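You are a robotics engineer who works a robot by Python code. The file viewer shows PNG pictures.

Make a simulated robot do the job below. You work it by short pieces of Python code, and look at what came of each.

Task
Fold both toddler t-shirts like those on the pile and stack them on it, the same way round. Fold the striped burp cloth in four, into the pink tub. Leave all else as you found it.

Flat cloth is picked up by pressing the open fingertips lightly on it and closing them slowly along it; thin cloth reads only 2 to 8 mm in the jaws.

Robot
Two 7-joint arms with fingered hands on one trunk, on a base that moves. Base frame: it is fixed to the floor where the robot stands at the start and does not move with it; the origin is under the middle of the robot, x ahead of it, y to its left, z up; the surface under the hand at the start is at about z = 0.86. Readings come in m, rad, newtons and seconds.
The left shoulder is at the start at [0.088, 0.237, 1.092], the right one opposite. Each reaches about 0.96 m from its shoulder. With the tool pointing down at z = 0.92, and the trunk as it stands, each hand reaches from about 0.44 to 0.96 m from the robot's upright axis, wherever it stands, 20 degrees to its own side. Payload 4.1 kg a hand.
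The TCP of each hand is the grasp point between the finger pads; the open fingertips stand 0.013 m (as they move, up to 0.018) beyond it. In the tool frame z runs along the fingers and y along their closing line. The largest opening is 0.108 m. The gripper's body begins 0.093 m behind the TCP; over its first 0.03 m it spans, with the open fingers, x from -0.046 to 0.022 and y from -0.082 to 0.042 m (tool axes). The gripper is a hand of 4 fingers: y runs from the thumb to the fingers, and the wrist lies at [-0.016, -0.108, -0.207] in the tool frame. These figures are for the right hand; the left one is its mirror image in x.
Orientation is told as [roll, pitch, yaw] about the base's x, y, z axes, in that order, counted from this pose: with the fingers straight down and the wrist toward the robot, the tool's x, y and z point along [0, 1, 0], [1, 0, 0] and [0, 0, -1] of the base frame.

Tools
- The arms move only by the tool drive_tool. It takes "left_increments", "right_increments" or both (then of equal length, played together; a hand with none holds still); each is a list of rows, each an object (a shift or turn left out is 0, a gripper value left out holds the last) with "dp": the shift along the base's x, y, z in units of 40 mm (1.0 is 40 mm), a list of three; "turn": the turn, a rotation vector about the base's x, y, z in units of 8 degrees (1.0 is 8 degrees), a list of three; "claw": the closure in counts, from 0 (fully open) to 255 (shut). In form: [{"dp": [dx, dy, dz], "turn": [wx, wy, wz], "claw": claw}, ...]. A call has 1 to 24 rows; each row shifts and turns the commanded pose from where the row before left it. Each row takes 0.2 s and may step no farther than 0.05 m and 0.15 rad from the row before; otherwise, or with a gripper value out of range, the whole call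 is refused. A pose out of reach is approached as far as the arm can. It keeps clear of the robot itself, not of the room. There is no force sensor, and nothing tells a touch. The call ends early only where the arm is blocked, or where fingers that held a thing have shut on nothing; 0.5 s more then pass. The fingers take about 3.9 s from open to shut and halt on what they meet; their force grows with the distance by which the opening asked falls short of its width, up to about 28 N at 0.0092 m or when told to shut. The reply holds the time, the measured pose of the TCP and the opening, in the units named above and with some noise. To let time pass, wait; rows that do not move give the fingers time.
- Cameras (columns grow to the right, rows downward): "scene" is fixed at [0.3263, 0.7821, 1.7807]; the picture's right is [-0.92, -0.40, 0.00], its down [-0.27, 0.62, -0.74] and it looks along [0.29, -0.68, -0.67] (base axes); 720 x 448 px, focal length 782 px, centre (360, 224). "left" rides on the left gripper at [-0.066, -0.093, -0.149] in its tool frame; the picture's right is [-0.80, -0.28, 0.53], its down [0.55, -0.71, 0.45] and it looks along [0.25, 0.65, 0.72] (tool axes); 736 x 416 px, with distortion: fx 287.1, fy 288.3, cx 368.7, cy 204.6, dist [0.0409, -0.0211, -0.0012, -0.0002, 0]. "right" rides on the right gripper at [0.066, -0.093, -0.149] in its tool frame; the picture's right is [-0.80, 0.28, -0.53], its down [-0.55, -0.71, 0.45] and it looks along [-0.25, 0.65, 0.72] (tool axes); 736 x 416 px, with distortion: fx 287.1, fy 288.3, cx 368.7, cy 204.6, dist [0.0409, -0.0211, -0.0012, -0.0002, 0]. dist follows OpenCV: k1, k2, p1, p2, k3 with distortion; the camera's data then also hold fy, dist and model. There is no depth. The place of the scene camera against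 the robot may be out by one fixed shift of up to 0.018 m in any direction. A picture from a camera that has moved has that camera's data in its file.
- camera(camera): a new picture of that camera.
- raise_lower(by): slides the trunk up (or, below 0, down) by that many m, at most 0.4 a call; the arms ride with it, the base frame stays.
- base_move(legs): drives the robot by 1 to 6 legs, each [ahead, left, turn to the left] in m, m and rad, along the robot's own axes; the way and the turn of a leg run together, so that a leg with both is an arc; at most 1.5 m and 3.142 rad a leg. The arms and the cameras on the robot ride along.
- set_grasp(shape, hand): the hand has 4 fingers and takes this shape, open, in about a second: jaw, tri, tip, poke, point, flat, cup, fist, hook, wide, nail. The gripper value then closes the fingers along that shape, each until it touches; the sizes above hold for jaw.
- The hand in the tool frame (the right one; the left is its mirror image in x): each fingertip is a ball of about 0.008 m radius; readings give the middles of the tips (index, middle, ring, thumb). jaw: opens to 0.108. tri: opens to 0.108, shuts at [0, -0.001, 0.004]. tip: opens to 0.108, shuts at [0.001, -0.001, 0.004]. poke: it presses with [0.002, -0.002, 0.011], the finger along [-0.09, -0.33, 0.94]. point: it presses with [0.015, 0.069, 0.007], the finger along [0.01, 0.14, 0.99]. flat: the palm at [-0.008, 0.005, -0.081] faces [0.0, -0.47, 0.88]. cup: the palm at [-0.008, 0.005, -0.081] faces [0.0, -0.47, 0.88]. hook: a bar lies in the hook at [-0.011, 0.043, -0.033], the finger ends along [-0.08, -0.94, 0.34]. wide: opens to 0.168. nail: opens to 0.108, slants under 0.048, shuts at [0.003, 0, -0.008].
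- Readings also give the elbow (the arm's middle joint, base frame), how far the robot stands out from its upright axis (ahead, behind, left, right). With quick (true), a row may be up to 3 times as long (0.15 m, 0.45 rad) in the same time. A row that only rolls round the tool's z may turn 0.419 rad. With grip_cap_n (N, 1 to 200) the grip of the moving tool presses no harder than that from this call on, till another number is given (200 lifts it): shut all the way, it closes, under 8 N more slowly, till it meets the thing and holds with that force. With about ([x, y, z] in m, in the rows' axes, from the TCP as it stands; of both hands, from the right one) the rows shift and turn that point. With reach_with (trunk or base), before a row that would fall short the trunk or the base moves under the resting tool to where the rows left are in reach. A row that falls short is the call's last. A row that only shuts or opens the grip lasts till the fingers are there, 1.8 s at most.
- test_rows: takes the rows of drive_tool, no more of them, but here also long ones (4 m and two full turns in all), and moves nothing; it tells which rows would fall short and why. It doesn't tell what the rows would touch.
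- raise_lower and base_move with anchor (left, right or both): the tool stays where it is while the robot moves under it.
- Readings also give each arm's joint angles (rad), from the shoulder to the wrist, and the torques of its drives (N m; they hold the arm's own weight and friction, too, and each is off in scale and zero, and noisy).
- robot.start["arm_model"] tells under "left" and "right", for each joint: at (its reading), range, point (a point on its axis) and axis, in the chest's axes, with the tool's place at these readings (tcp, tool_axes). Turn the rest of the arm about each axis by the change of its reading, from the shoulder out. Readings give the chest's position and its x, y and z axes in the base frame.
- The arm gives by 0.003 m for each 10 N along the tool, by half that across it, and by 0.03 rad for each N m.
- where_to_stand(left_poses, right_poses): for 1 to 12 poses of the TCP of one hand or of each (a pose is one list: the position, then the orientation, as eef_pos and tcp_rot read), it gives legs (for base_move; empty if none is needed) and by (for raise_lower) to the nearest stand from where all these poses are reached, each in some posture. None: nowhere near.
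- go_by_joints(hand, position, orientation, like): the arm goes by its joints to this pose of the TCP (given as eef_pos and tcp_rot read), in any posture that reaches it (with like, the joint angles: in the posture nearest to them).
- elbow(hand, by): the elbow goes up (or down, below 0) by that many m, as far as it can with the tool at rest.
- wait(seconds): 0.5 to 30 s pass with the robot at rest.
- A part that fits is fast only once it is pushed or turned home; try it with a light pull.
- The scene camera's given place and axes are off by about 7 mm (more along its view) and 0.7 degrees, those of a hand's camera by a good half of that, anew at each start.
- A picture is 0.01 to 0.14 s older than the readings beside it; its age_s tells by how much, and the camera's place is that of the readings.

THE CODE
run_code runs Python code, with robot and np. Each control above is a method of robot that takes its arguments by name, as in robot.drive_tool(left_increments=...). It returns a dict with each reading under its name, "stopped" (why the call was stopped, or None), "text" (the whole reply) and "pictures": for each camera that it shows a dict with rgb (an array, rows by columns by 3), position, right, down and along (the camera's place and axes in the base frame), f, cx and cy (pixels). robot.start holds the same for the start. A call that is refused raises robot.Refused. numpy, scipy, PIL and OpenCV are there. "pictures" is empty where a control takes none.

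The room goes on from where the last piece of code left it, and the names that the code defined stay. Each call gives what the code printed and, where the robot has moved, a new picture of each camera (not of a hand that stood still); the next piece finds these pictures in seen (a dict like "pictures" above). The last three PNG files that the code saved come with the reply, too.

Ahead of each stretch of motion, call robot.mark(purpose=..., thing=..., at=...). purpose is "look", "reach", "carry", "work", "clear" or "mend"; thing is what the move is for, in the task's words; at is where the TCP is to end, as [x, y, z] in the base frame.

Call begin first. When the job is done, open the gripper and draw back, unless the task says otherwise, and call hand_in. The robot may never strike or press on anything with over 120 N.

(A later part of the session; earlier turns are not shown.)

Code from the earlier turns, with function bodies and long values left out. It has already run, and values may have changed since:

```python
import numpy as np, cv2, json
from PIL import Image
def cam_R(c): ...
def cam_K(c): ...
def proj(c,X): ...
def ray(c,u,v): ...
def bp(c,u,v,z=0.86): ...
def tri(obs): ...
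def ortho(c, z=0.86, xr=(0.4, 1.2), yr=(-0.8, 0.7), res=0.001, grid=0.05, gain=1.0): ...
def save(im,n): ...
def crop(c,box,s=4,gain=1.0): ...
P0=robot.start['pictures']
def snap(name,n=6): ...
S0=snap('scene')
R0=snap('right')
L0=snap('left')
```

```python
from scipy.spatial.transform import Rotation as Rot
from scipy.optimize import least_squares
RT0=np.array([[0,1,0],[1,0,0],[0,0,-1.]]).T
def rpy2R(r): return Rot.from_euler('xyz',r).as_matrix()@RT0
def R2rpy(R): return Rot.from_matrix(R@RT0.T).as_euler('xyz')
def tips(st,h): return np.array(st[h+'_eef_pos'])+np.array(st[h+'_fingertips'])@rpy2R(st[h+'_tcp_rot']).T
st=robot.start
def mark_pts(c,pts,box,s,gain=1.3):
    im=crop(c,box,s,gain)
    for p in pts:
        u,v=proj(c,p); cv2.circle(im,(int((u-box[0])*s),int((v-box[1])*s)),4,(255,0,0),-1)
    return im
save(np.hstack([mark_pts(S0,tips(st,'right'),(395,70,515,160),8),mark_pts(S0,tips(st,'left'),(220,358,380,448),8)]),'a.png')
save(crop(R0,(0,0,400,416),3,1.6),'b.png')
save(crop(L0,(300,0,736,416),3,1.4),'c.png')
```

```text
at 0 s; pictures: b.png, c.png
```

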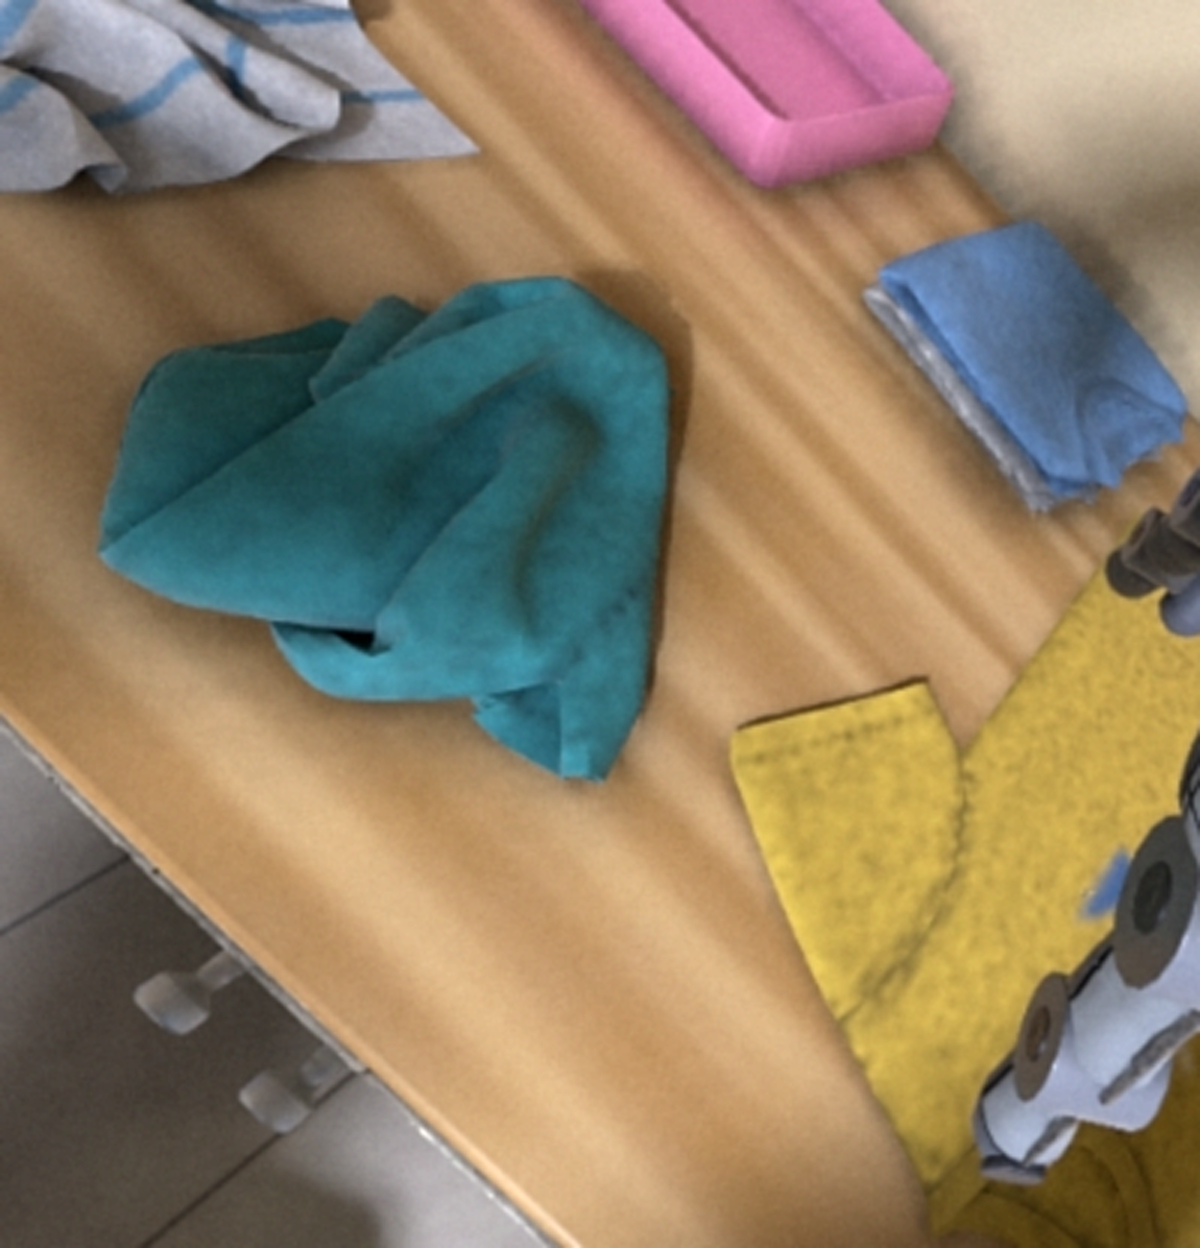

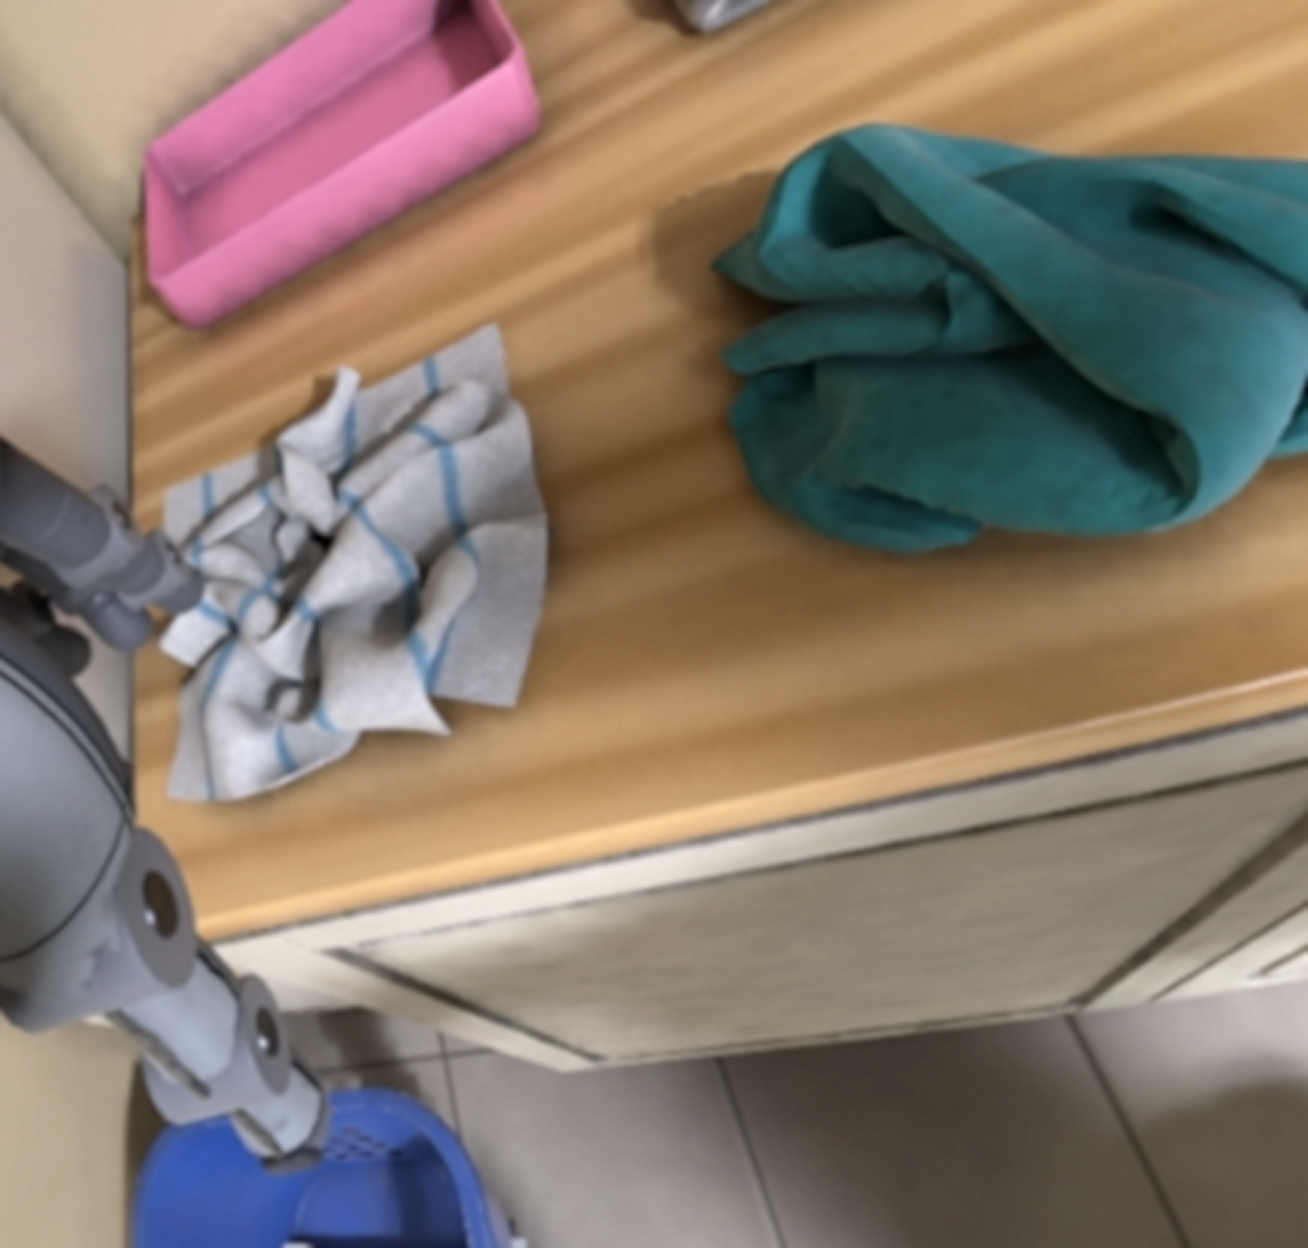

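View /workdir/runs/start0/a.png

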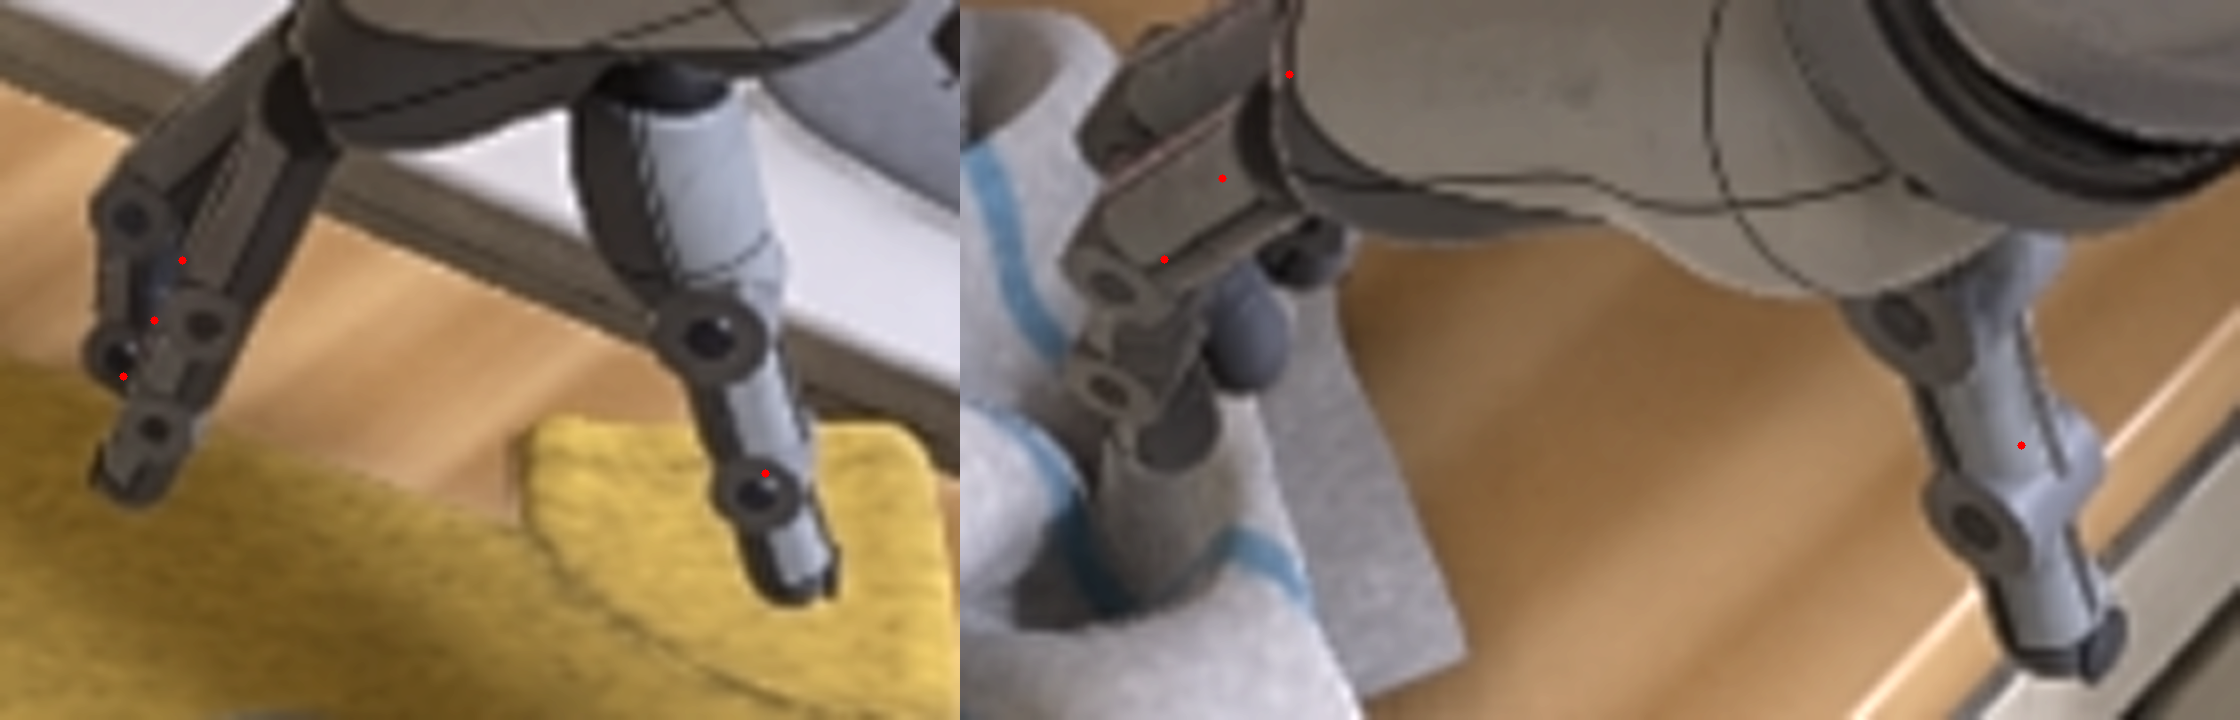

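```python
def adj(c,p):
    c=dict(c); R=Rot.from_rotvec(p[3:6]).as_matrix()
    c['position']=np.array(c['position'])+p[:3]
    for k in('right','down','along'): c[k]=R@np.array(c[k])
    return c
tr,tl=tips(st,'right'),tips(st,'left')
known=[(tr[0],(411.9,129.0)),(tr[3],(493.75,141.5)),(tl[2],(247.25,412)),(tl[1],(255.9,401.75)),(tl[0],(263.1,389.3)),(tl[3],(356.25,437.4))]
# free points: obs by cam, flag flat
pts=[({'s':(200,341),'l':(465.5,107.5),'r':(160.3,51)},1),
({'s':(283.3,440.7),'l':(472,235.5)},1),
({'s':(83.3,440.7),'l':(355,163.3)},1),
({'s':(388,264.7),'r':(244,245)},0),
({'s':(364.2,228.3),'r':(308.7,227.7)},0),
({'s':(454,238.3),'r':(281,340)},0),
({'s':(180.7,357.3),'l':(443.7,120)},1),
({'s':(165,258.5),'l':(473.5,16),'r':(261,40)},0),
({'s':(212,250),'l':(533.5,10),'r':(288.3,98.3)},0),
({'s':(258.7,313),'l':(537.5,88)},0),
]
cams={'s':S0,'l':L0,'r':R0}
X0=[tri([(cams[k],*uv) for k,uv in o.items()])[0] for o,f in pts]
def res(p):
    cs={'s':adj(S0,p[0:6]),'l':adj(L0,p[6:12]),'r':adj(R0,p[12:18])}; z=p[18]; X=p[19:].reshape(-1,3)
    r=[p[0:3]/0.012,p[3:6]/0.009,p[6:9]/0.003,p[9:12]/0.005,p[12:15]/0.003,p[15:18]/0.005,[(z-0.86)/0.005]]
    for Q,uv in known: r.append((proj(cs['s'],Q)-uv)/1.2)
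    for (o,f),Q in zip(pts,X):
        for k,uv in o.items(): r.append((proj(cs[k],Q)-uv)/0.8)
        if f: r.append([(Q[2]-z-0.001)/0.001])
    return np.concatenate(r)
sol=least_squares(res,np.r_[np.zeros(18),0.86,np.ravel(X0)],loss='soft_l1')
p=sol.x; print(np.round(p[:19],4)); print(np.round(p[19:].reshape(-1,3),3)); print(np.round(sol.fun[19:],1))
PS=p[:6].copy(); SC=adj(S0,PS); LC=adj(L0,p[6:12]); RC=adj(R0,p[12:18]); ZT=p[18]
for nm,c,uv in [('front edge',SC,(1799/3,497/3)),('front',SC,(1420/3,893/3)),('front',SC,(1010/3,1335/3)),('back',SC,(1080/3,198/3)),('back',SC,(410/3,632/3)),('Lfront',LC,(300+200/3,925/3)),('Lfront',LC,(300+1300/3,675/3)),('Lwall',LC,(300+133/3,270/3)),('Lwall',LC,(300+133/3,800/3))]:
    print(nm,np.round(bp(c,*uv,ZT),3))
```

```text
[ 1.080e-02 -2.140e-02  4.700e-03  9.000e-04 -5.500e-03 -2.500e-03
 -1.200e-03  1.000e-04  4.200e-03 -1.300e-03 -7.000e-04 -1.600e-03
 -7.000e-04 -4.000e-04 -2.300e-03  0.000e+00  2.300e-03 -2.500e-03
  8.588e-01]
[[ 0.862  0.166  0.86 ]
 [ 0.667  0.267  0.86 ]
 [ 0.916  0.373  0.86 ]
 [ 0.66  -0.097  0.86 ]
 [ 0.731 -0.16   0.864]
 [ 0.579 -0.197  0.863]
 [ 0.871  0.202  0.86 ]
 [ 0.974  0.074  0.91 ]
 [ 0.948 -0.01   0.863]
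 [ 0.804  0.086  0.866]]
[ 0.8  0.4  0.4  0.   0.1  0.6 -1.   0.3  0.  -0.7  0.1 -0.9 -0.2  0.6
  0.4  0.   0.2  0.   0.4 -0.  -0.5 -0.2  0.4 -0.2 -0.  -0.2 -0.1  0.3
 -0.   0.1  0.1  0.  -0.1 -0.5 -0.5 -0.4  0.4  0.1  0.   0.  -0.   0.5
  0.4 -0.6 -0.9 -0.2  0.6 -0.3 -0.9  0.3  0.3  0.1 -1.3 -0.   2.1  0.
 -0.4 -0.3  0.   0.5  0.  -0.4]
front edge [ 0.387 -0.503  0.859]
front [ 0.508 -0.082  0.859]
front [0.598 0.245 0.859]
back [ 0.953 -0.66   0.859]
back [ 1.127 -0.049  0.859]
Lfront [0.655 0.438 0.859]
Lfront [0.556 0.084 0.859]
Lwall [1.16  0.328 0.859]
Lwall [0.732 0.454 0.859]
at 0 s; pictures: none, as the robot has not moved
```

```python
TH=np.radians(-15.9); RW=Rot.from_euler('z',TH).as_matrix()   # counter->base
def toB(p): return np.asarray(p,float)@RW.T
def toC(p): return np.asarray(p,float)@RW
def camC(c):
    c=dict(c)
    for k in('position','right','down','along'): c[k]=toC(c[k])
    return c
ZT=0.859
def scene(n=3): return camC(adj(snap('scene',n),PS))
def hcam(h,n=3): return camC(snap(h,n))
s,l,r=camC(SC),camC(LC),camC(RC)
save(ortho(s,ZT,(0.45,1.2),(-0.5,0.7),0.0008,gain=1.2),'a.png')
for nm,o in [('pile top near-left',[(s,135+640/8,135+775/8),(r,270+235/8,55+300/8)]),
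 ('pile far-left',[(s,135+160/8,135+485/8),(r,270+595/8,55+150/8)]),
 ('collar near tip',[(s,135+1170/8,135+335/8),(r,270+820/8,55+858/8)]),
 ('collar far tip',[(s,135+905/8,135+178/8),(r,270+992/8,55+735/8)]),
 ('shoulder near',[(s,135+1205/8,135+455/8),(r,270+635/8,55+825/8)]),
 ('shoulder far',[(s,135+765/8,135+152/8),(r,270+1000/8,55+640/8)]),
 ('grey near right',[(s,135+1238/8,135+548/8),(r,270+610/8,55+920/8)]),
 ('neck',[(s,135+800/8,135+355/8),(r,270+755/8,55+585/8)]),
 ('tub far right top',[(s,298/3,652/3),(r,950/3,88/3)]),
 ('tub near right top',[(s,497/3,778/3),(r,783/3,120/3),(l,300+520/3,48/3)]),
 ]:
    X,e=tri(o); print(nm,np.round(X,3),e)
for nm,uv in [('tub near left top',(300+157/3,285/3)),('tub far left top',(300+148/3,152/3))]: print(nm,np.round(bp(l,*uv,0.911),3))
print('bucket',[np.round(bp(l,300+a/3,b/3,z),2) for a,b in[(370,1090),(500,1240),(135,1230)] for z in (0.28,0.4)])
print('knobs',[np.round(bp(r,a/3,b/3,z),3) for a,b in[(165,1005),(270,1103)] for z in (0.7,0.75)])
print('tall cab floor', np.round(bp(l,300+565/3,1070/3,0.1),2))
print('upper cabinet', [(np.round(bp(s,0,64,z),2),np.round(bp(s,143,0,z),2)) for z in (1.3,1.35,1.4,1.45,1.5)])
print('upper cabinet R', [(np.round(bp(r,708,0,z),2),np.round(bp(r,736,35,z),2)) for z in (1.3,1.35,1.4,1.45,1.5)])
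```

```text
pile top near-left [0.915 0.235 0.893] [array([0.1, 0.2]), array([ 0.1, -0.1])]
pile far-left [1.068 0.237 0.892] [array([0.2, 0.5]), array([ 0.3, -0.2])]
collar near tip [0.934 0.054 0.889] [array([-0.1, -0.3]), array([-0.3,  0.2])]
collar far tip [1.026 0.048 0.886] [array([-0., -0.]), array([-0.1,  0. ])]
shoulder near [0.891 0.087 0.895] [array([0.3, 0.7]), array([ 0.5, -0.4])]
shoulder far [1.055 0.065 0.89 ] [array([0.1, 0.2]), array([ 0.1, -0.1])]
grey near right [0.894 0.078 0.863] [array([-0.2, -0.4]), array([-0.4,  0.3])]
neck [0.99  0.116 0.891] [array([0.3, 0.9]), array([ 0.6, -0.4])]
tub far right top [1.081 0.342 0.906] [array([0.2, 0.5]), array([ 0.3, -0.2])]
tub near right top [0.916 0.338 0.91 ] [array([ 0.2, -0.7]), array([-0.1,  0.2]), array([-0.5,  0.7])]
tub near left top [0.902 0.577 0.911]
tub far left top [1.065 0.581 0.911]
bucket [array([0.49, 0.77, 0.28]), array([0.48, 0.72, 0.4 ]), array([0.37, 0.67, 0.28]), array([0.37, 0.63, 0.4 ]), array([0.39, 1.06, 0.28]), array([0.39, 0.97, 0.4 ])]
knobs [array([0.479, 0.167, 0.7  ]), array([0.481, 0.155, 0.75 ]), array([0.479, 0.108, 0.7  ]), array([0.481, 0.101, 0.75 ])]
tall cab floor [0.5  0.61 0.1 ]
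upper cabinet [(array([0.97, 0.46, 1.3 ]), array([0.97, 0.25, 1.3 ])), (array([0.88, 0.5 , 1.35]), array([0.88, 0.31, 1.35])), (array([0.79, 0.54, 1.4 ]), array([0.79, 0.37, 1.4 ])), (array([0.71, 0.57, 1.45]), array([0.7 , 0.43, 1.45])), (array([0.62, 0.61, 1.5 ]), array([0.62, 0.49, 1.5 ]))]
upper cabinet R [(array([ 0.89, -0.05,  1.3 ]), array([ 0.89, -0.09,  1.3 ])), (array([ 1.27, -0.13,  1.35]), array([ 1.25, -0.21,  1.35])), (array([ 1.64, -0.22,  1.4 ]), array([ 1.62, -0.32,  1.4 ])), (array([ 2.01, -0.3 ,  1.45]), array([ 1.99, -0.44,  1.45])), (array([ 2.39, -0.39,  1.5 ]), array([ 2.36, -0.56,  1.5 ]))]
at 0 s; pictures: a.png
```

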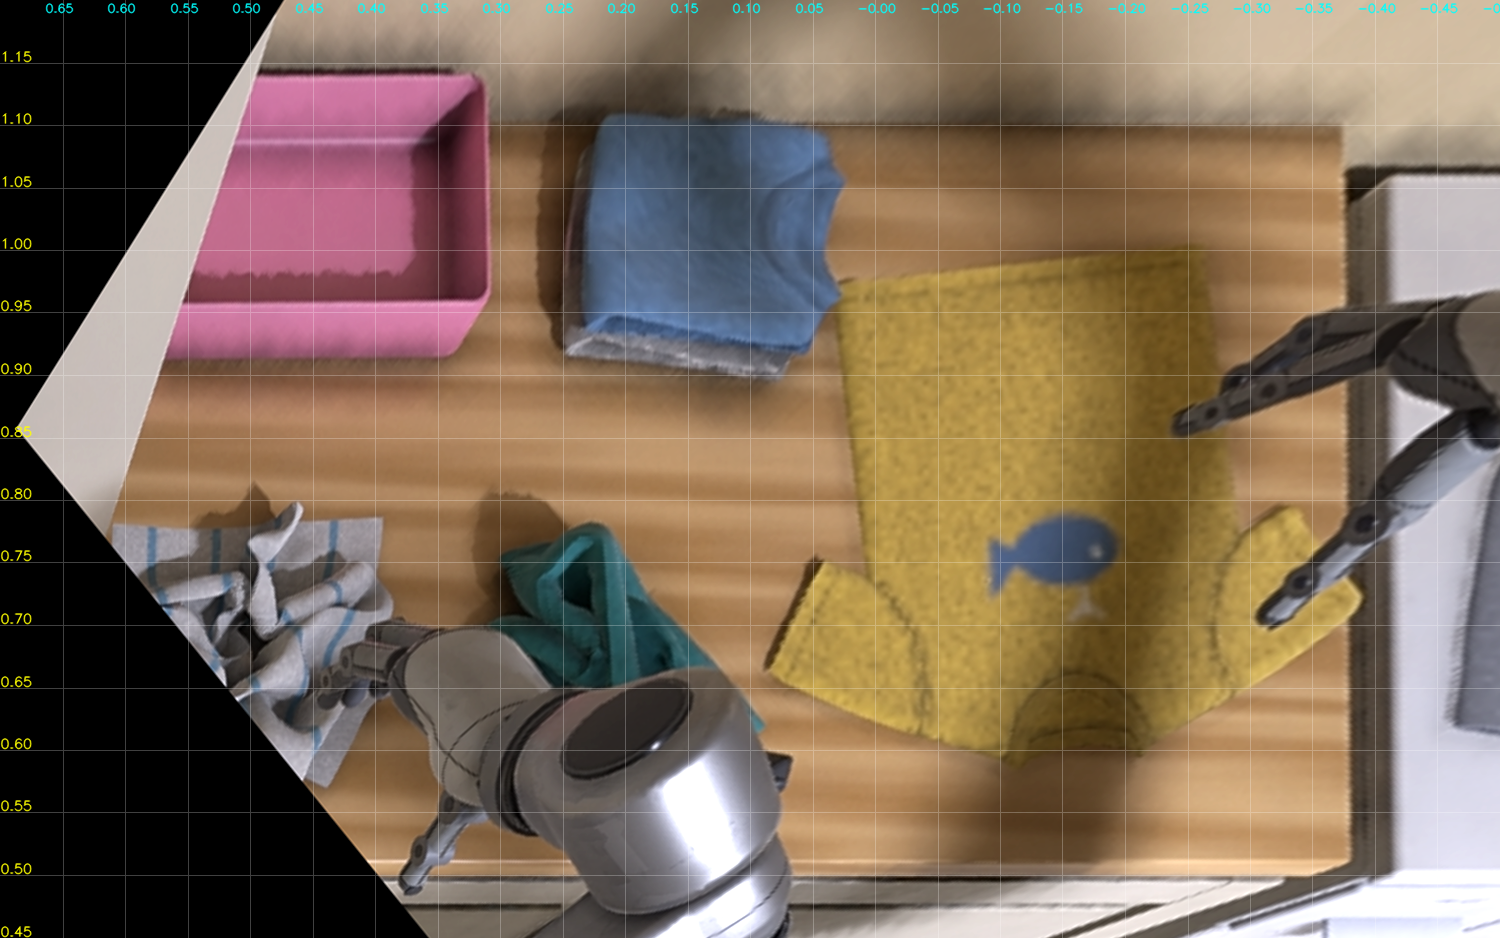

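```python
AM=robot.start['arm_model']
def rodr(a,t):
    K=np.array([[0,-a[2],a[1]],[a[2],0,-a[0]],[-a[1],a[0],0]]); return np.eye(3)+np.sin(t)*K+(1-np.cos(t))*K@K
MOD={h:dict(at=np.array(m['at']),rng=np.array(m['range']),pt=np.array(m['point']),ax=np.array(m['axis'])/np.linalg.norm(m['axis'],axis=1)[:,None],tcp=np.array(m['tcp']),R=np.array(m['tool_axes']).T) for h,m in AM.items()}
def fk(h,q):
    m=MOD[h]; R=np.eye(3); t=np.zeros(3); P=[];A=[]
    for i in range(7):
        p=R@m['pt'][i]+t; a=R@m['ax'][i]; P.append(p);A.append(a)
        Q=rodr(a,q[i]-m['at'][i]); R=Q@R; t=Q@(t-p)+p
    return R@m['tcp']+t,R@m['R'],np.array(P),np.array(A)
def Rz(d): return Rot.from_euler('z',d,degrees=True).as_matrix()
def ori(yaw=0,fwd=0,roll=0):
    # counter frame. fwd>0: fingers point away from wrist (wrist sinks); roll>0: fingers point to hand's left
    return Rz(yaw)@Rot.from_euler('y',-fwd,degrees=True).as_matrix()@Rot.from_euler('x',roll,degrees=True).as_matrix()@RT0
def ik(h,p,R,q0,stand,it=60,qpref=None):
    # stand=(u,v,heading deg,chest z) in counter frame
    Rc=Rz(stand[2]); c=np.array([stand[0],stand[1],stand[3]])
    pl=Rc.T@(np.array(p)-c); Rl=Rc.T@R; q=np.array(q0,float); m=MOD[h]
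    lo,hi=m['rng'][:,0]+.03,m['rng'][:,1]-.03
    for k in range(it):
        t,Rt,P,A=fk(h,q)
        e=np.r_[pl-t,0.3*Rot.from_matrix(Rl@Rt.T).as_rotvec()]
        J=np.vstack([np.cross(A,t-P).T,0.3*A.T])
        Ji=J.T@np.linalg.inv(J@J.T+2e-4*np.eye(6))
        g=0.004*(1/np.maximum(q-lo+.05,.05)-1/np.maximum(hi-q+.05,.05))
        if k>it-12: g*=0
        q=np.clip(q+np.clip(Ji@e+(np.eye(7)-np.linalg.pinv(J)@J)@g*3,-.2,.2),lo,hi)
    t,Rt,P,A=fk(h,q)
    return q,np.linalg.norm(pl-t),np.degrees(np.linalg.norm(Rot.from_matrix(Rl@Rt.T).as_rotvec())),np.vstack([P,t])@Rc.T+c
def segd(a,b,c,d):
    s=np.linspace(0,1,12)[:,None]; return np.linalg.norm((a+s*(b-a))[:,None]-(c+s*(d-c))[None],axis=2).min()
def armd(PL,PR):
    sl=[(PL[3],PL[5]),(PL[5],PL[7])]; sr=[(PR[3],PR[5]),(PR[5],PR[7])]
    return np.round([segd(*a,*b) for a in sl for b in sr],2)
Q0={h:np.array(st[h+'_joint angles']) for h in('left','right')}
def show(stand,L=None,R=None,q=None):
    q=dict(q or Q0); out={}
    for h,x in(('left',L),('right',R)):
        if x is None: continue
        qq,e,er,P=ik(h,x[0],ori(*x[1]),q[h],stand); q[h]=qq; out[h]=P
        print(' ',h,x,'err %.3f %.1f'%(e,er),np.round(qq,2),'elbow',np.round(P[3],2),'wrist',np.round(P[5],2))
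    if len(out)==2: print('   dist',armd(out['left'],out['right']))
    return q
for stand in [(0.13,-0.2,0,1.2),(0.12,-0.25,16,1.2)]:
    print(stand)
    for ly,ry in[(0,45),(-30,45),(-30,20)]:
        q=show(stand,((0.72,-0.355,0.872),(ly,0,0)),((0.985,-0.24,0.872),(ry,0,0)))
    show(stand,((0.56,-0.02,1.25),(-30,30,0)),((0.56,-0.31,1.17),(0,30,0)),q)
    show(stand,((0.86,-0.02,1.0),(-30,0,0)),((0.86,-0.31,0.93),(0,0,0)),q)
    show(stand,((0.55,-0.02,0.872),(0,0,0)),((0.63,-0.31,0.872),(0,0,0)),q)
```

```text
(0.13, -0.2, 0, 1.2)
  left ((0.72, -0.355, 0.872), (0, 0, 0)) err 0.000 0.0 [ 1.22  0.19 -1.4   1.65  0.56 -1.59  1.71] elbow [0.57 0.   1.08] wrist [ 0.61 -0.34  1.08]
  right ((0.985, -0.24, 0.872), (45, 0, 0)) err 0.014 82.9 [ 1.3   0.23 -2.54  0.14  0.51  0.81 -2.97] elbow [ 0.58 -0.43  1.08] wrist [ 0.91 -0.39  1.02]
   dist [0.09 0.31 0.08 0.24]
  left ((0.72, -0.355, 0.872), (-30, 0, 0)) err 0.000 0.0 [ 1.11  0.28 -1.29  1.72  0.55 -1.31  1.15] elbow [0.56 0.04 1.05] wrist [ 0.63 -0.29  1.08]
  right ((0.985, -0.24, 0.872), (45, 0, 0)) err 0.014 82.9 [ 1.3   0.23 -2.54  0.14  0.51  0.81 -2.97] elbow [ 0.58 -0.43  1.08] wrist [ 0.91 -0.39  1.02]
   dist [0.14 0.3  0.12 0.24]
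  left ((0.72, -0.355, 0.872), (-30, 0, 0)) err 0.000 0.0 [ 1.11  0.28 -1.29  1.72  0.55 -1.31  1.15] elbow [0.56 0.04 1.05] wrist [ 0.63 -0.29  1.08]
  right ((0.985, -0.24, 0.872), (20, 0, 0)) err 0.008 10.9 [ 1.36  0.31 -1.29  0.4  -1.61  0.74 -2.97] elbow [ 0.59 -0.43  1.14] wrist [ 0.89 -0.29  1.08]
   dist [0.12 0.25 0.12 0.24]
  left ((0.56, -0.02, 1.25), (-30, 30, 0)) err 0.147 17.4 [ 0.37  1.7   0.25  2.48  1.19 -0.92  1.15] elbow [0.25 0.41 1.27] wrist [0.45 0.17 1.42]
  right ((0.56, -0.31, 1.17), (0, 30, 0)) err 0.056 8.4 [ 2.4   0.98 -1.71  2.48 -2.06  1.53 -0.91] elbow [ 0.43 -0.57  1.52] wrist [ 0.4  -0.3   1.32]
   dist [0.49 0.49 0.45 0.4 ]
  left ((0.86, -0.02, 1.0), (-30, 0, 0)) err 0.000 0.0 [ 1.08  0.9  -0.89  1.73  1.1  -1.16  0.48] elbow [0.52 0.26 1.14] wrist [0.77 0.05 1.21]
  right ((0.86, -0.31, 0.93), (0, 0, 0)) err 0.000 0.0 [ 1.54  0.78 -1.59  1.39 -2.    0.95 -1.99] elbow [ 0.57 -0.58  1.26] wrist [ 0.75 -0.33  1.14]
   dist [0.38 0.38 0.35 0.3 ]
  left ((0.55, -0.02, 0.872), (0, 0, 0)) err 0.038 6.0 [ 0.22  0.64 -0.8   2.48  0.07 -1.86  1.05] elbow [0.3  0.25 0.89] wrist [ 0.46 -0.01  1.05]
  right ((0.63, -0.31, 0.872), (0, 0, 0)) err 0.000 0.0 [ 1.5   0.86 -1.69  2.17 -2.4   1.29 -1.28] elbow [ 0.56 -0.61  1.25] wrist [ 0.52 -0.33  1.08]
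   dist [0.33 0.33 0.33 0.32]
(0.12, -0.25, 16, 1.2)
  left ((0.72, -0.355, 0.872), (0, 0, 0)) err 0.000 0.0 [ 1.31 -0.01 -1.46  1.49  0.6  -1.42  1.58] elbow [ 0.5  -0.02  1.09] wrist [ 0.61 -0.34  1.08]
  right ((0.985, -0.24, 0.872), (45, 0, 0)) err 0.028 38.9 [ 1.15  0.63 -0.97  0.59 -1.56  0.85 -2.97] elbow [ 0.64 -0.49  1.12] wrist [ 0.93 -0.33  1.08]
   dist [0.15 0.32 0.15 0.28]
  left ((0.72, -0.355, 0.872), (-30, 0, 0)) err 0.000 0.0 [ 1.24  0.09 -1.38  1.55  0.66 -1.13  1.02] elbow [0.5  0.03 1.08] wrist [ 0.63 -0.29  1.08]
  right ((0.985, -0.24, 0.872), (45, 0, 0)) err 0.028 38.9 [ 1.15  0.63 -0.97  0.59 -1.56  0.85 -2.97] elbow [ 0.64 -0.49  1.12] wrist [ 0.93 -0.33  1.08]
   dist [0.18 0.3  0.17 0.27]
  left ((0.72, -0.355, 0.872), (-30, 0, 0)) err 0.000 0.0 [ 1.24  0.09 -1.38  1.55  0.66 -1.13  1.02] elbow [0.5  0.03 1.08] wrist [ 0.63 -0.29  1.08]
  right ((0.985, -0.24, 0.872), (20, 0, 0)) err 0.000 0.0 [ 1.23  0.71 -1.21  0.82 -1.88  0.8  -2.78] elbow [ 0.64 -0.5   1.15] wrist [ 0.89 -0.29  1.08]
   dist [0.17 0.25 0.17 0.24]
  left ((0.56, -0.02, 1.25), (-30, 30, 0)) err 0.043 5.9 [ 0.98  1.09 -0.29  2.48  1.18 -1.24  0.84] elbow [0.29 0.35 1.17] wrist [0.42 0.11 1.38]
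  right ((0.56, -0.31, 1.17), (0, 30, 0)) err 0.069 11.5 [ 2.46  1.01 -1.78  2.48 -1.9   1.68 -0.76] elbow [ 0.49 -0.53  1.53] wrist [ 0.4  -0.28  1.33]
   dist [0.4  0.4  0.35 0.29]
  left ((0.86, -0.02, 1.0), (-30, 0, 0)) err 0.000 0.0 [ 1.34  0.59 -1.09  1.37  1.28 -1.03  0.24] elbow [0.47 0.2  1.17] wrist [0.77 0.05 1.21]
  right ((0.86, -0.31, 0.93), (0, 0, 0)) err 0.000 0.0 [ 1.33  1.07 -1.36  1.59 -2.15  1.13 -1.89] elbow [ 0.62 -0.62  1.23] wrist [ 0.75 -0.33  1.14]
   dist [0.38 0.38 0.35 0.3 ]
  left ((0.55, -0.02, 0.872), (0, 0, 0)) err 0.000 0.0 [ 0.69  0.82 -1.16  2.44  0.33 -1.55  1.28] elbow [0.29 0.29 1.01] wrist [ 0.44 -0.    1.08]
  right ((0.63, -0.31, 0.872), (0, 0, 0)) err 0.000 0.0 [ 1.19  1.07 -1.4   2.3  -2.44  1.54 -1.29] elbow [ 0.61 -0.63  1.19] wrist [ 0.52 -0.33  1.08]
   dist [0.33 0.33 0.33 0.3 ]
at 0 s; pictures: none, as the robot has not moved
```

```python
for b in [(0.06,-0.12,0),(0.07,-0.15,5)]:
    print(b)
    q=show((*b,1.083),((0.685,0.05,0.872),(30,0,0)),((0.955,0.0,0.872),(8,0,0)))
    q=show((*b,1.083),((0.8,0.0,1.1),(-10,20,0)),((0.88,-0.25,1.1),(-15,20,0)),q)
    q=show((*b,1.25),((0.88,-0.04,1.3),(-20,40,0)),((0.82,-0.32,1.3),(-20,40,0)),q)
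    q=show((*b,1.25),((0.56,-0.04,1.0),(-20,0,0)),((0.56,-0.32,0.92),(-10,0,0)),q)
    q=show((*b,1.25),((0.71,-0.04,0.88),(-20,0,0)),((0.62,-0.32,0.88),(0,0,0)),q)
    q=show((*b,1.25),((0.87,-0.04,0.872),(0,0,0)),((0.78,-0.32,0.872),(0,0,0)),q)
    q=show((*b,1.25),((0.58,-0.04,0.88),(0,0,0)),((0.67,-0.32,0.88),(0,0,0)),q)
save(ortho(s,ZT+0.003,(0.55,1.1),(-0.15,0.2),0.0005,gain=1.3),'a.png')
save(ortho(r,ZT+0.003,(0.55,1.1),(-0.15,0.2),0.0005,gain=1.6),'b.png')
```

```text
(0.06, -0.12, 0)
  left ((0.685, 0.05, 0.872), (30, 0, 0)) err 0.000 0.0 [ 1.3   0.94 -1.33  2.14  0.88 -1.72  1.98] elbow [0.46 0.33 1.09] wrist [0.58 0.01 1.08]
  right ((0.955, 0.0, 0.872), (8, 0, 0)) err 0.136 27.7 [ 1.45 -0.12  0.15  0.26 -2.83  1.   -2.72] elbow [ 0.5  -0.21  1.05] wrist [ 0.78 -0.03  1.04]
   dist [0.14 0.2  0.14 0.15]
  left ((0.8, 0.0, 1.1), (-10, 20, 0)) err 0.000 0.0 [ 1.54  1.01 -1.18  1.9   0.88 -1.19  1.2 ] elbow [0.46 0.33 1.17] wrist [0.63 0.05 1.26]
  right ((0.88, -0.25, 1.1), (-15, 20, 0)) err 0.000 0.0 [ 1.71  0.77 -1.16  1.2  -2.26  1.35 -2.07] elbow [ 0.5  -0.47  1.21] wrist [ 0.71 -0.22  1.26]
   dist [0.28 0.28 0.26 0.25]
  left ((0.88, -0.04, 1.3), (-20, 40, 0)) err 0.000 0.0 [ 1.35  0.84 -1.    1.68  0.51 -0.86  1.07] elbow [0.48 0.3  1.27] wrist [0.68 0.05 1.39]
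  right ((0.82, -0.32, 1.3), (-20, 40, 0)) err 0.000 0.0 [ 1.89  1.02 -1.49  1.71 -2.47  1.41 -1.6 ] elbow [ 0.44 -0.54  1.44] wrist [ 0.61 -0.26  1.39]
   dist [0.32 0.32 0.31 0.29]
  left ((0.56, -0.04, 1.0), (-20, 0, 0)) err 0.000 0.0 [ 1.04  0.92 -1.25  2.47  0.61 -1.48  1.4 ] elbow [0.43 0.35 1.17] wrist [0.46 0.01 1.21]
  right ((0.56, -0.32, 0.92), (-10, 0, 0)) err 0.000 0.0 [ 1.35  1.09 -1.59  2.23 -2.43  1.32 -1.33] elbow [ 0.43 -0.61  1.28] wrist [ 0.45 -0.32  1.13]
   dist [0.34 0.34 0.31 0.28]
  left ((0.71, -0.04, 0.88), (-20, 0, 0)) err 0.000 0.0 [ 0.92  0.73 -1.23  1.85  0.54 -1.12  1.09] elbow [0.44 0.3  1.1 ] wrist [0.61 0.01 1.09]
  right ((0.62, -0.32, 0.88), (0, 0, 0)) err 0.000 0.0 [ 1.25  1.07 -1.55  2.   -2.45  1.07 -1.62] elbow [ 0.43 -0.62  1.25] wrist [ 0.51 -0.34  1.09]
   dist [0.36 0.36 0.36 0.29]
  left ((0.87, -0.04, 0.872), (0, 0, 0)) err 0.000 0.0 [ 1.08  0.41 -1.15  1.14  0.6  -1.06  1.08] elbow [0.49 0.18 1.1 ] wrist [ 0.76 -0.02  1.08]
  right ((0.78, -0.32, 0.872), (0, 0, 0)) err 0.000 0.0 [ 1.33  0.87 -1.6   1.37 -2.15  0.77 -2.01] elbow [ 0.48 -0.55  1.24] wrist [ 0.67 -0.34  1.08]
   dist [0.33 0.32 0.33 0.29]
  left ((0.58, -0.04, 0.88), (0, 0, 0)) err 0.000 0.0 [ 0.6   0.58 -1.08  2.2   0.18 -1.7   1.33] elbow [0.36 0.28 0.99] wrist [ 0.47 -0.02  1.09]
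  right ((0.67, -0.32, 0.88), (0, 0, 0)) err 0.000 0.0 [ 1.28  1.02 -1.55  1.83 -2.38  0.98 -1.73] elbow [ 0.44 -0.6   1.25] wrist [ 0.56 -0.34  1.09]
   dist [0.33 0.33 0.32 0.29]
(0.07, -0.15, 5)
  left ((0.685, 0.05, 0.872), (30, 0, 0)) err 0.000 0.0 [ 1.28  0.88 -1.29  2.11  0.84 -1.71  1.9 ] elbow [0.44 0.32 1.07] wrist [0.58 0.01 1.08]
  right ((0.955, 0.0, 0.872), (8, 0, 0)) err 0.169 23.1 [ 1.72  0.02  0.22  0.06 -2.83  0.82 -2.97] elbow [ 0.53 -0.22  1.16] wrist [ 0.8  -0.04  1.18]
   dist [0.19 0.25 0.19 0.25]
  left ((0.8, 0.0, 1.1), (-10, 20, 0)) err 0.000 0.0 [ 1.53  0.94 -1.14  1.87  0.89 -1.17  1.14] elbow [0.44 0.31 1.16] wrist [0.63 0.05 1.26]
  right ((0.88, -0.25, 1.1), (-15, 20, 0)) err 0.000 0.0 [ 1.79  0.87 -1.32  1.31 -2.18  1.36 -1.94] elbow [ 0.52 -0.49  1.24] wrist [ 0.71 -0.22  1.26]
   dist [0.28 0.28 0.26 0.25]
  left ((0.88, -0.04, 1.3), (-20, 40, 0)) err 0.000 0.0 [ 1.36  0.78 -0.98  1.65  0.54 -0.82  1.01] elbow [0.47 0.28 1.26] wrist [0.68 0.05 1.39]
  right ((0.82, -0.32, 1.3), (-20, 40, 0)) err 0.000 0.0 [ 1.96  1.08 -1.58  1.8  -2.44  1.48 -1.53] elbow [ 0.46 -0.55  1.46] wrist [ 0.61 -0.26  1.39]
   dist [0.32 0.32 0.31 0.29]
  left ((0.56, -0.04, 1.0), (-20, 0, 0)) err 0.000 0.0 [ 1.05  0.9  -1.25  2.46  0.62 -1.43  1.33] elbow [0.41 0.35 1.17] wrist [0.46 0.01 1.21]
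  right ((0.56, -0.32, 0.92), (-10, 0, 0)) err 0.000 0.0 [ 1.39  1.1  -1.66  2.31 -2.43  1.4  -1.18] elbow [ 0.48 -0.61  1.29] wrist [ 0.45 -0.32  1.13]
   dist [0.34 0.34 0.31 0.28]
  left ((0.71, -0.04, 0.88), (-20, 0, 0)) err 0.000 0.0 [ 0.95  0.69 -1.24  1.84  0.57 -1.09  1.02] elbow [0.42 0.29 1.1 ] wrist [0.61 0.01 1.09]
  right ((0.62, -0.32, 0.88), (0, 0, 0)) err 0.000 0.0 [ 1.26  1.11 -1.59  2.09 -2.49  1.14 -1.48] elbow [ 0.47 -0.62  1.26] wrist [ 0.51 -0.34  1.09]
   dist [0.36 0.36 0.36 0.29]
  left ((0.87, -0.04, 0.872), (0, 0, 0)) err 0.000 0.0 [ 1.1   0.36 -1.17  1.11  0.62 -1.03  1.03] elbow [0.48 0.16 1.11] wrist [ 0.76 -0.02  1.08]
  right ((0.78, -0.32, 0.872), (0, 0, 0)) err 0.000 0.0 [ 1.31  0.95 -1.6   1.5  -2.23  0.84 -1.86] elbow [ 0.51 -0.57  1.25] wrist [ 0.67 -0.34  1.08]
   dist [0.33 0.32 0.33 0.29]
  left ((0.58, -0.04, 0.88), (0, 0, 0)) err 0.000 0.0 [ 0.6   0.56 -1.08  2.19  0.18 -1.66  1.26] elbow [0.34 0.27 0.99] wrist [ 0.47 -0.02  1.09]
  right ((0.67, -0.32, 0.88), (0, 0, 0)) err 0.000 0.0 [ 1.24  1.08 -1.53  1.93 -2.42  1.07 -1.62] elbow [ 0.48 -0.62  1.25] wrist [ 0.56 -0.34  1.09]
   dist [0.33 0.33 0.32 0.29]
at 0 s; pictures: a.png, b.png
```

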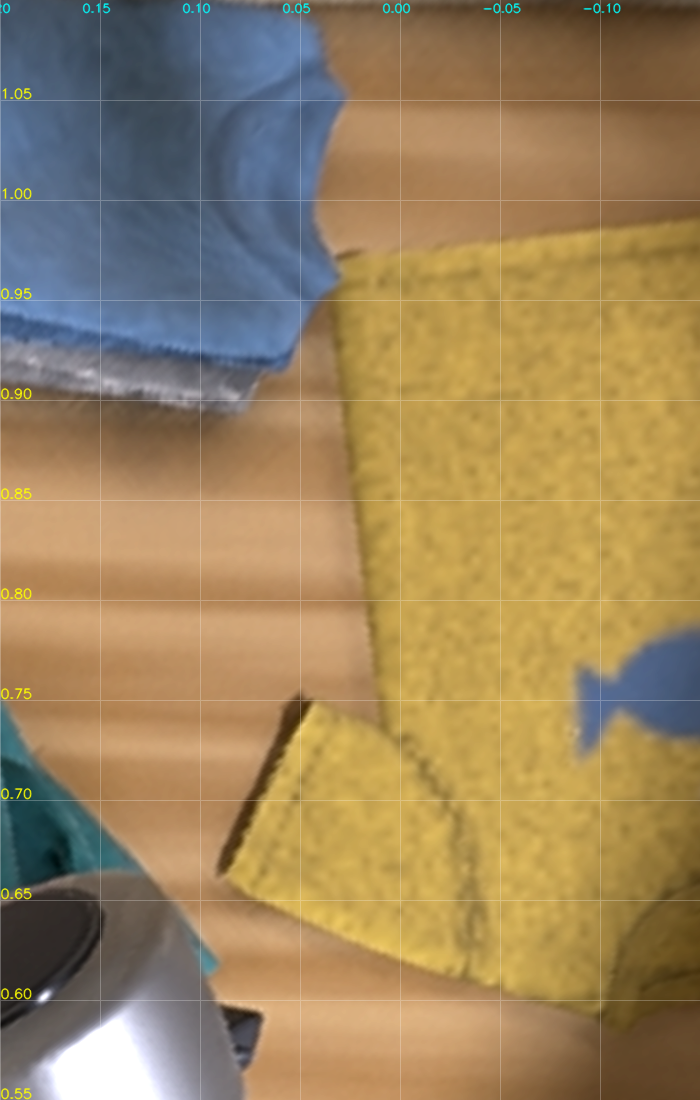

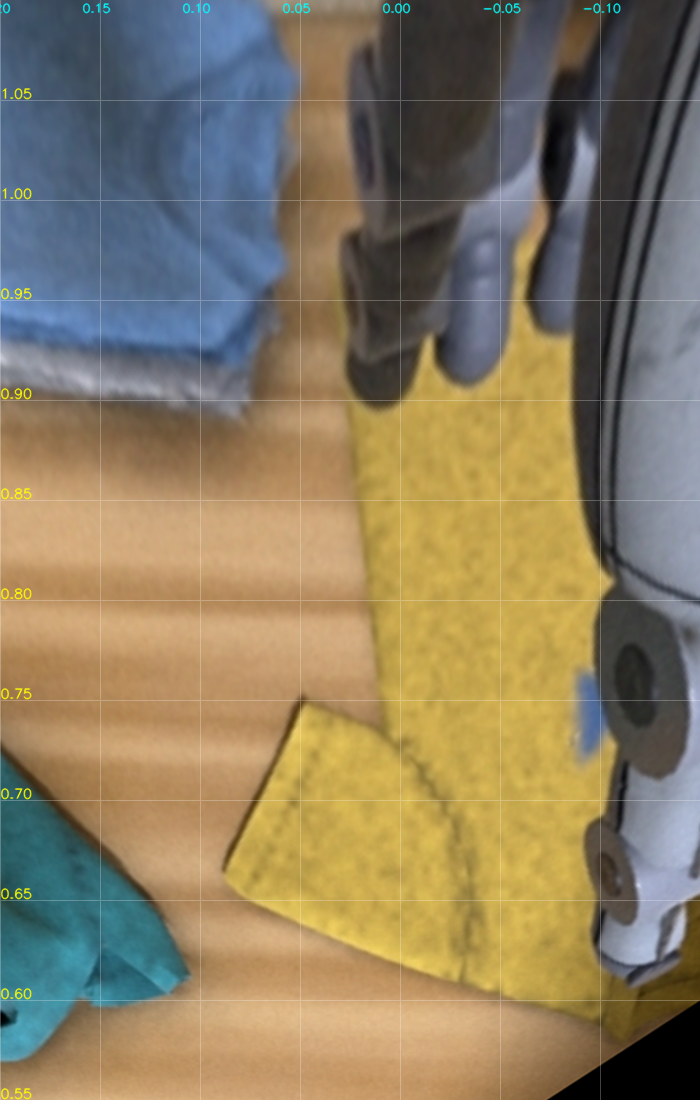

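```python
from scipy.interpolate import PchipInterpolator, CubicSpline
from scipy.spatial.transform import Slerp
H=('left','right'); CMD={}; LAST={}
def pose(r,h): return toC(r[h+'_eef_pos']), RW.T@rpy2R(r[h+'_tcp_rot'])
def ypr(R):
    a=Rot.from_matrix(R@RT0.T).as_euler('xyz',degrees=True); return np.round([a[2],-a[1],a[0]],1)
def sync(r,hs=H):
    for h in hs:
        p,R=pose(r,h); CMD[h]=[p,R,CMD[h][2] if h in CMD else 0]
def standof(r):
    x,y,t=r['robot x, y, heading']; c=toC([x,y,0]); return (c[0],c[1],np.degrees(t-TH),r['chest position'][2])
def tipsC(r,h): return toC(tips(r,h))
def rep(r,hs=H):
    LAST['r']=r
    print('t %.1f stopped:'%r['time'],r['stopped'],'stand',np.round(standof(r),3))
    for h in hs:
        p,R=pose(r,h)
        print(' ',h,np.round(p,4),ypr(R),'d',np.round((p-CMD[h][0])*1000,1),'gap',r[h+'_finger_gap'],'tipz',np.round(tipsC(r,h)[:,2]-0.008,4),'q',np.round(r[h+'_joint angles'],2),'elb',np.round(toC(r[h+'_elbow']),2))
def g2c(g): return int(np.clip(round(255*(1-g/0.108)),0,255))
def plan(h,wps,N=None,smooth=True):
    # wps: (row, pos|None, (yaw,fwd,roll)|matrix|None, gap|None)
    p,R,c=CMD[h]; T=[0];Pp=[p];Rr=[R];Cc=[c]
    for t,pp,o,g in wps:
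        T.append(t);Pp.append(Pp[-1] if pp is None else np.array(pp,float))
        Rr.append(Rr[-1] if o is None else (o if np.ndim(o)==2 else ori(*o)));Cc.append(Cc[-1] if g is None else g2c(g))
    N=N or T[-1]; ts=np.minimum(np.arange(1,N+1),T[-1])
    Ps=PchipInterpolator(T,np.array(Pp))(ts) if smooth else np.array([np.interp(ts,T,np.array(Pp)[:,i]) for i in range(3)]).T
    Rs=Slerp(T,Rot.from_matrix(np.array(Rr)))(ts).as_matrix(); Cs=np.interp(ts,T,Cc)
    return [(a,b,int(round(k))) for a,b,k in zip(Ps,Rs,Cs)]
def rows(h,seq,start=None):
    p,R,c=start or CMD[h]; out=[]
    for a,b,k in seq:
        out.append({'dp':(toB(a-p)/0.04).tolist(),'turn':(toB(Rot.from_matrix(b@R.T).as_rotvec())/np.radians(8)).tolist(),'claw':int(k)}); p,R=a,b
    return out
def seqs(L,R,smooth=True):
    N=max([w[-1][0] for w in (L,R) if w]); return {h:plan(h,w,N,smooth) for h,w in zip(H,(L,R)) if w}
def chk(S):
    for h,sq in S.items():
        rr=rows(h,sq); print(h,len(rr),'max step %.3f turn %.3f'%(max(np.linalg.norm(x['dp']) for x in rr)*.04,max(np.linalg.norm(x['turn']) for x in rr)*np.radians(8)))
def test(L=None,R=None,S=None):
    S=S or seqs(L,R); chk(S); n=len(next(iter(S.values()))); idx=np.unique(np.round(np.linspace(0,n-1,min(n,24))).astype(int))
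    print(robot.test_rows(**{h+'_increments':rows(h,[sq[i] for i in idx]) for h,sq in S.items()})['text'])
def run(S,**kw):
    n=len(next(iter(S.values()))); k=int(np.ceil(n/24)); m=int(np.ceil(n/k))
    for h,sq in S.items():
        rr=rows(h,sq); lim=3 if kw.get('quick') else 1
        assert max(np.linalg.norm(x['dp']) for x in rr)<=1.25*lim and max(np.linalg.norm(x['turn']) for x in rr)<=1.074*lim,'step too long '+h
    for i in range(0,n,m):
        r=robot.drive_tool(**{h+'_increments':rows(h,sq[i:i+m]) for h,sq in S.items()},**kw)
        for h,sq in S.items(): CMD[h]=list(sq[i:i+m][-1])
        if r['stopped']:
            rep(r); print(r['text'][:600]); sync(r,list(S)); return r
    rep(r,list(S)); return r
def go(L=None,R=None,smooth=True,**kw): return run(seqs(L,R,smooth),**kw)
def mark(purpose,thing,at): robot.mark(purpose=purpose,thing=thing,at=[float(x) for x in toB(at)])
def base_to(u,v,hd,**kw):
    su,sv,sh,_=standof(LAST['r']); d=Rz(sh).T@np.array([u-su,v-sv,0]); t=np.radians(hd-sh)
    if abs(t)>1e-4:
        M=np.array([[np.sin(t),-(1-np.cos(t))],[1-np.cos(t),np.sin(t)]])/t; d[:2]=np.linalg.solve(M,d[:2])
    r=robot.base_move(legs=[[float(d[0]),float(d[1]),float(t)]],**kw); sync(r); rep(r); return r
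sync(st); rep(st)
mark('reach','yellow toddler t-shirt',(0.955,0.0,0.9))
r=base_to(0.085,-0.04,6); print(r['text'])
Lw=[(10,(0.68,0.09,0.99),(10,0,0),0.07),(18,(0.683,0.052,0.905),(15,0,0),0.055)]
Rw=[(10,(0.88,-0.03,1.0),(8,3,0),0.07),(18,(0.95,0.003,0.905),(8,3,0),0.055)]
test(Lw,Rw)
```

```text
t 0.0 stopped: None stand [2.0000e-03 3.0000e-03 1.5728e+01 1.0830e+00]
  left [0.4791 0.4748 1.051 ] [16.  -0.1 -0.1] d [0. 0. 0.] gap 0.1076 tipz [1.0393 1.0387 1.043  1.0411] q [ 0.95  1.26 -0.39  2.21  1.23 -1.7   0.99] elb [0.12 0.62 1.08]
  right [ 6.1270e-01 -8.0000e-04  1.0996e+00] [15.9 -0.1 -0. ] d [0. 0. 0.] gap 0.1079 tipz [1.0874 1.0881 1.0916 1.0892] q [ 1.47  1.06 -0.71  1.82 -1.87  1.76 -2.18] elb [ 0.5  -0.35  1.17]
t 1.7 stopped: None stand [ 0.085 -0.043  6.389  1.083]
  left [0.634  0.3433 1.0514] [ 6.3 -0.1 -0.1] d [0. 0. 0.] gap 0.1078 tipz [1.0397 1.0391 1.0434 1.0415] q [ 0.95  1.26 -0.39  2.21  1.24 -1.7   0.99] elb [0.31 0.55 1.08]
  right [ 0.6854 -0.1479  1.0998] [ 6.2 -0.1 -0.1] d [0. 0. 0.] gap 0.1079 tipz [1.0876 1.0883 1.0918 1.0894] q [ 1.47  1.06 -0.71  1.82 -1.87  1.76 -2.18] elb [ 0.52 -0.47  1.17]
time: 1.7
left_eef_pos: [0.7038, 0.1565, 1.0514]
left_tcp_rot: [-0.002, 0.002, -0.168]
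left_finger_gap: 0.1078
left_shape: jaw
left_fingertips: [[-0.0092, 0.0617, 0.0036], [0.0104, 0.0619, 0.0042], [0.0283, 0.0607, -0.0002], [0.0077, -0.0614, 0.002]]
left_joint angles: [0.946, 1.265, -0.386, 2.213, 1.236, -1.698, 0.99]
left_joint torques: [15.9, 13.0, 8.94, -0.56, -1.47, 0.61, 0.15]
left_elbow: [0.447, 0.441, 1.078]
right_eef_pos: [0.6187, -0.33, 1.0998]
right_tcp_rot: [-0.002, 0.002, -0.169]
right_finger_gap: 0.1079
right_shape: jaw
right_fingertips: [[0.0088, 0.061, 0.0041], [-0.0103, 0.0618, 0.0034], [-0.0269, 0.0624, -0.0001], [-0.0068, -0.0611, 0.0025]]
right_joint angles: [1.473, 1.061, -0.709, 1.819, -1.868, 1.765, -2.176]
right_joint torques: [19.74, 5.65, 10.86, 0.23, 0.05, -0.64, 0.24]
right_elbow: [0.366, -0.596, 1.171]
trunk travel left (down, up): [-0.59, 0.35]
robot x, y, heading: [0.0698, -0.065, -0.166]
stands out: [0.67, 0.29, 0.64, 0.55]
chest position: [0.0711, -0.0651, 1.0829]
chest axes: [[0.9858, -0.168, -0.0036], [0.168, 0.9858, -0.0007], [0.0037, 0.0001, 1.0]]
left 18 max step 0.037 turn 0.011
right 18 max step 0.031 turn 0.006
every row is in reach
left fingertips at the last pose, as now bent (base frame): [[0.731, -0.148, 0.902], [0.732, -0.129, 0.902], [0.733, -0.111, 0.906], [0.609, -0.13, 0.904]]
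right fingertips at the last pose, as now bent (base frame): [[0.975, -0.257, 0.905], [0.974, -0.276, 0.905], [0.971, -0.294, 0.909], [0.853, -0.256, 0.9]]
at 2 s; pictures: scene, right, left
```

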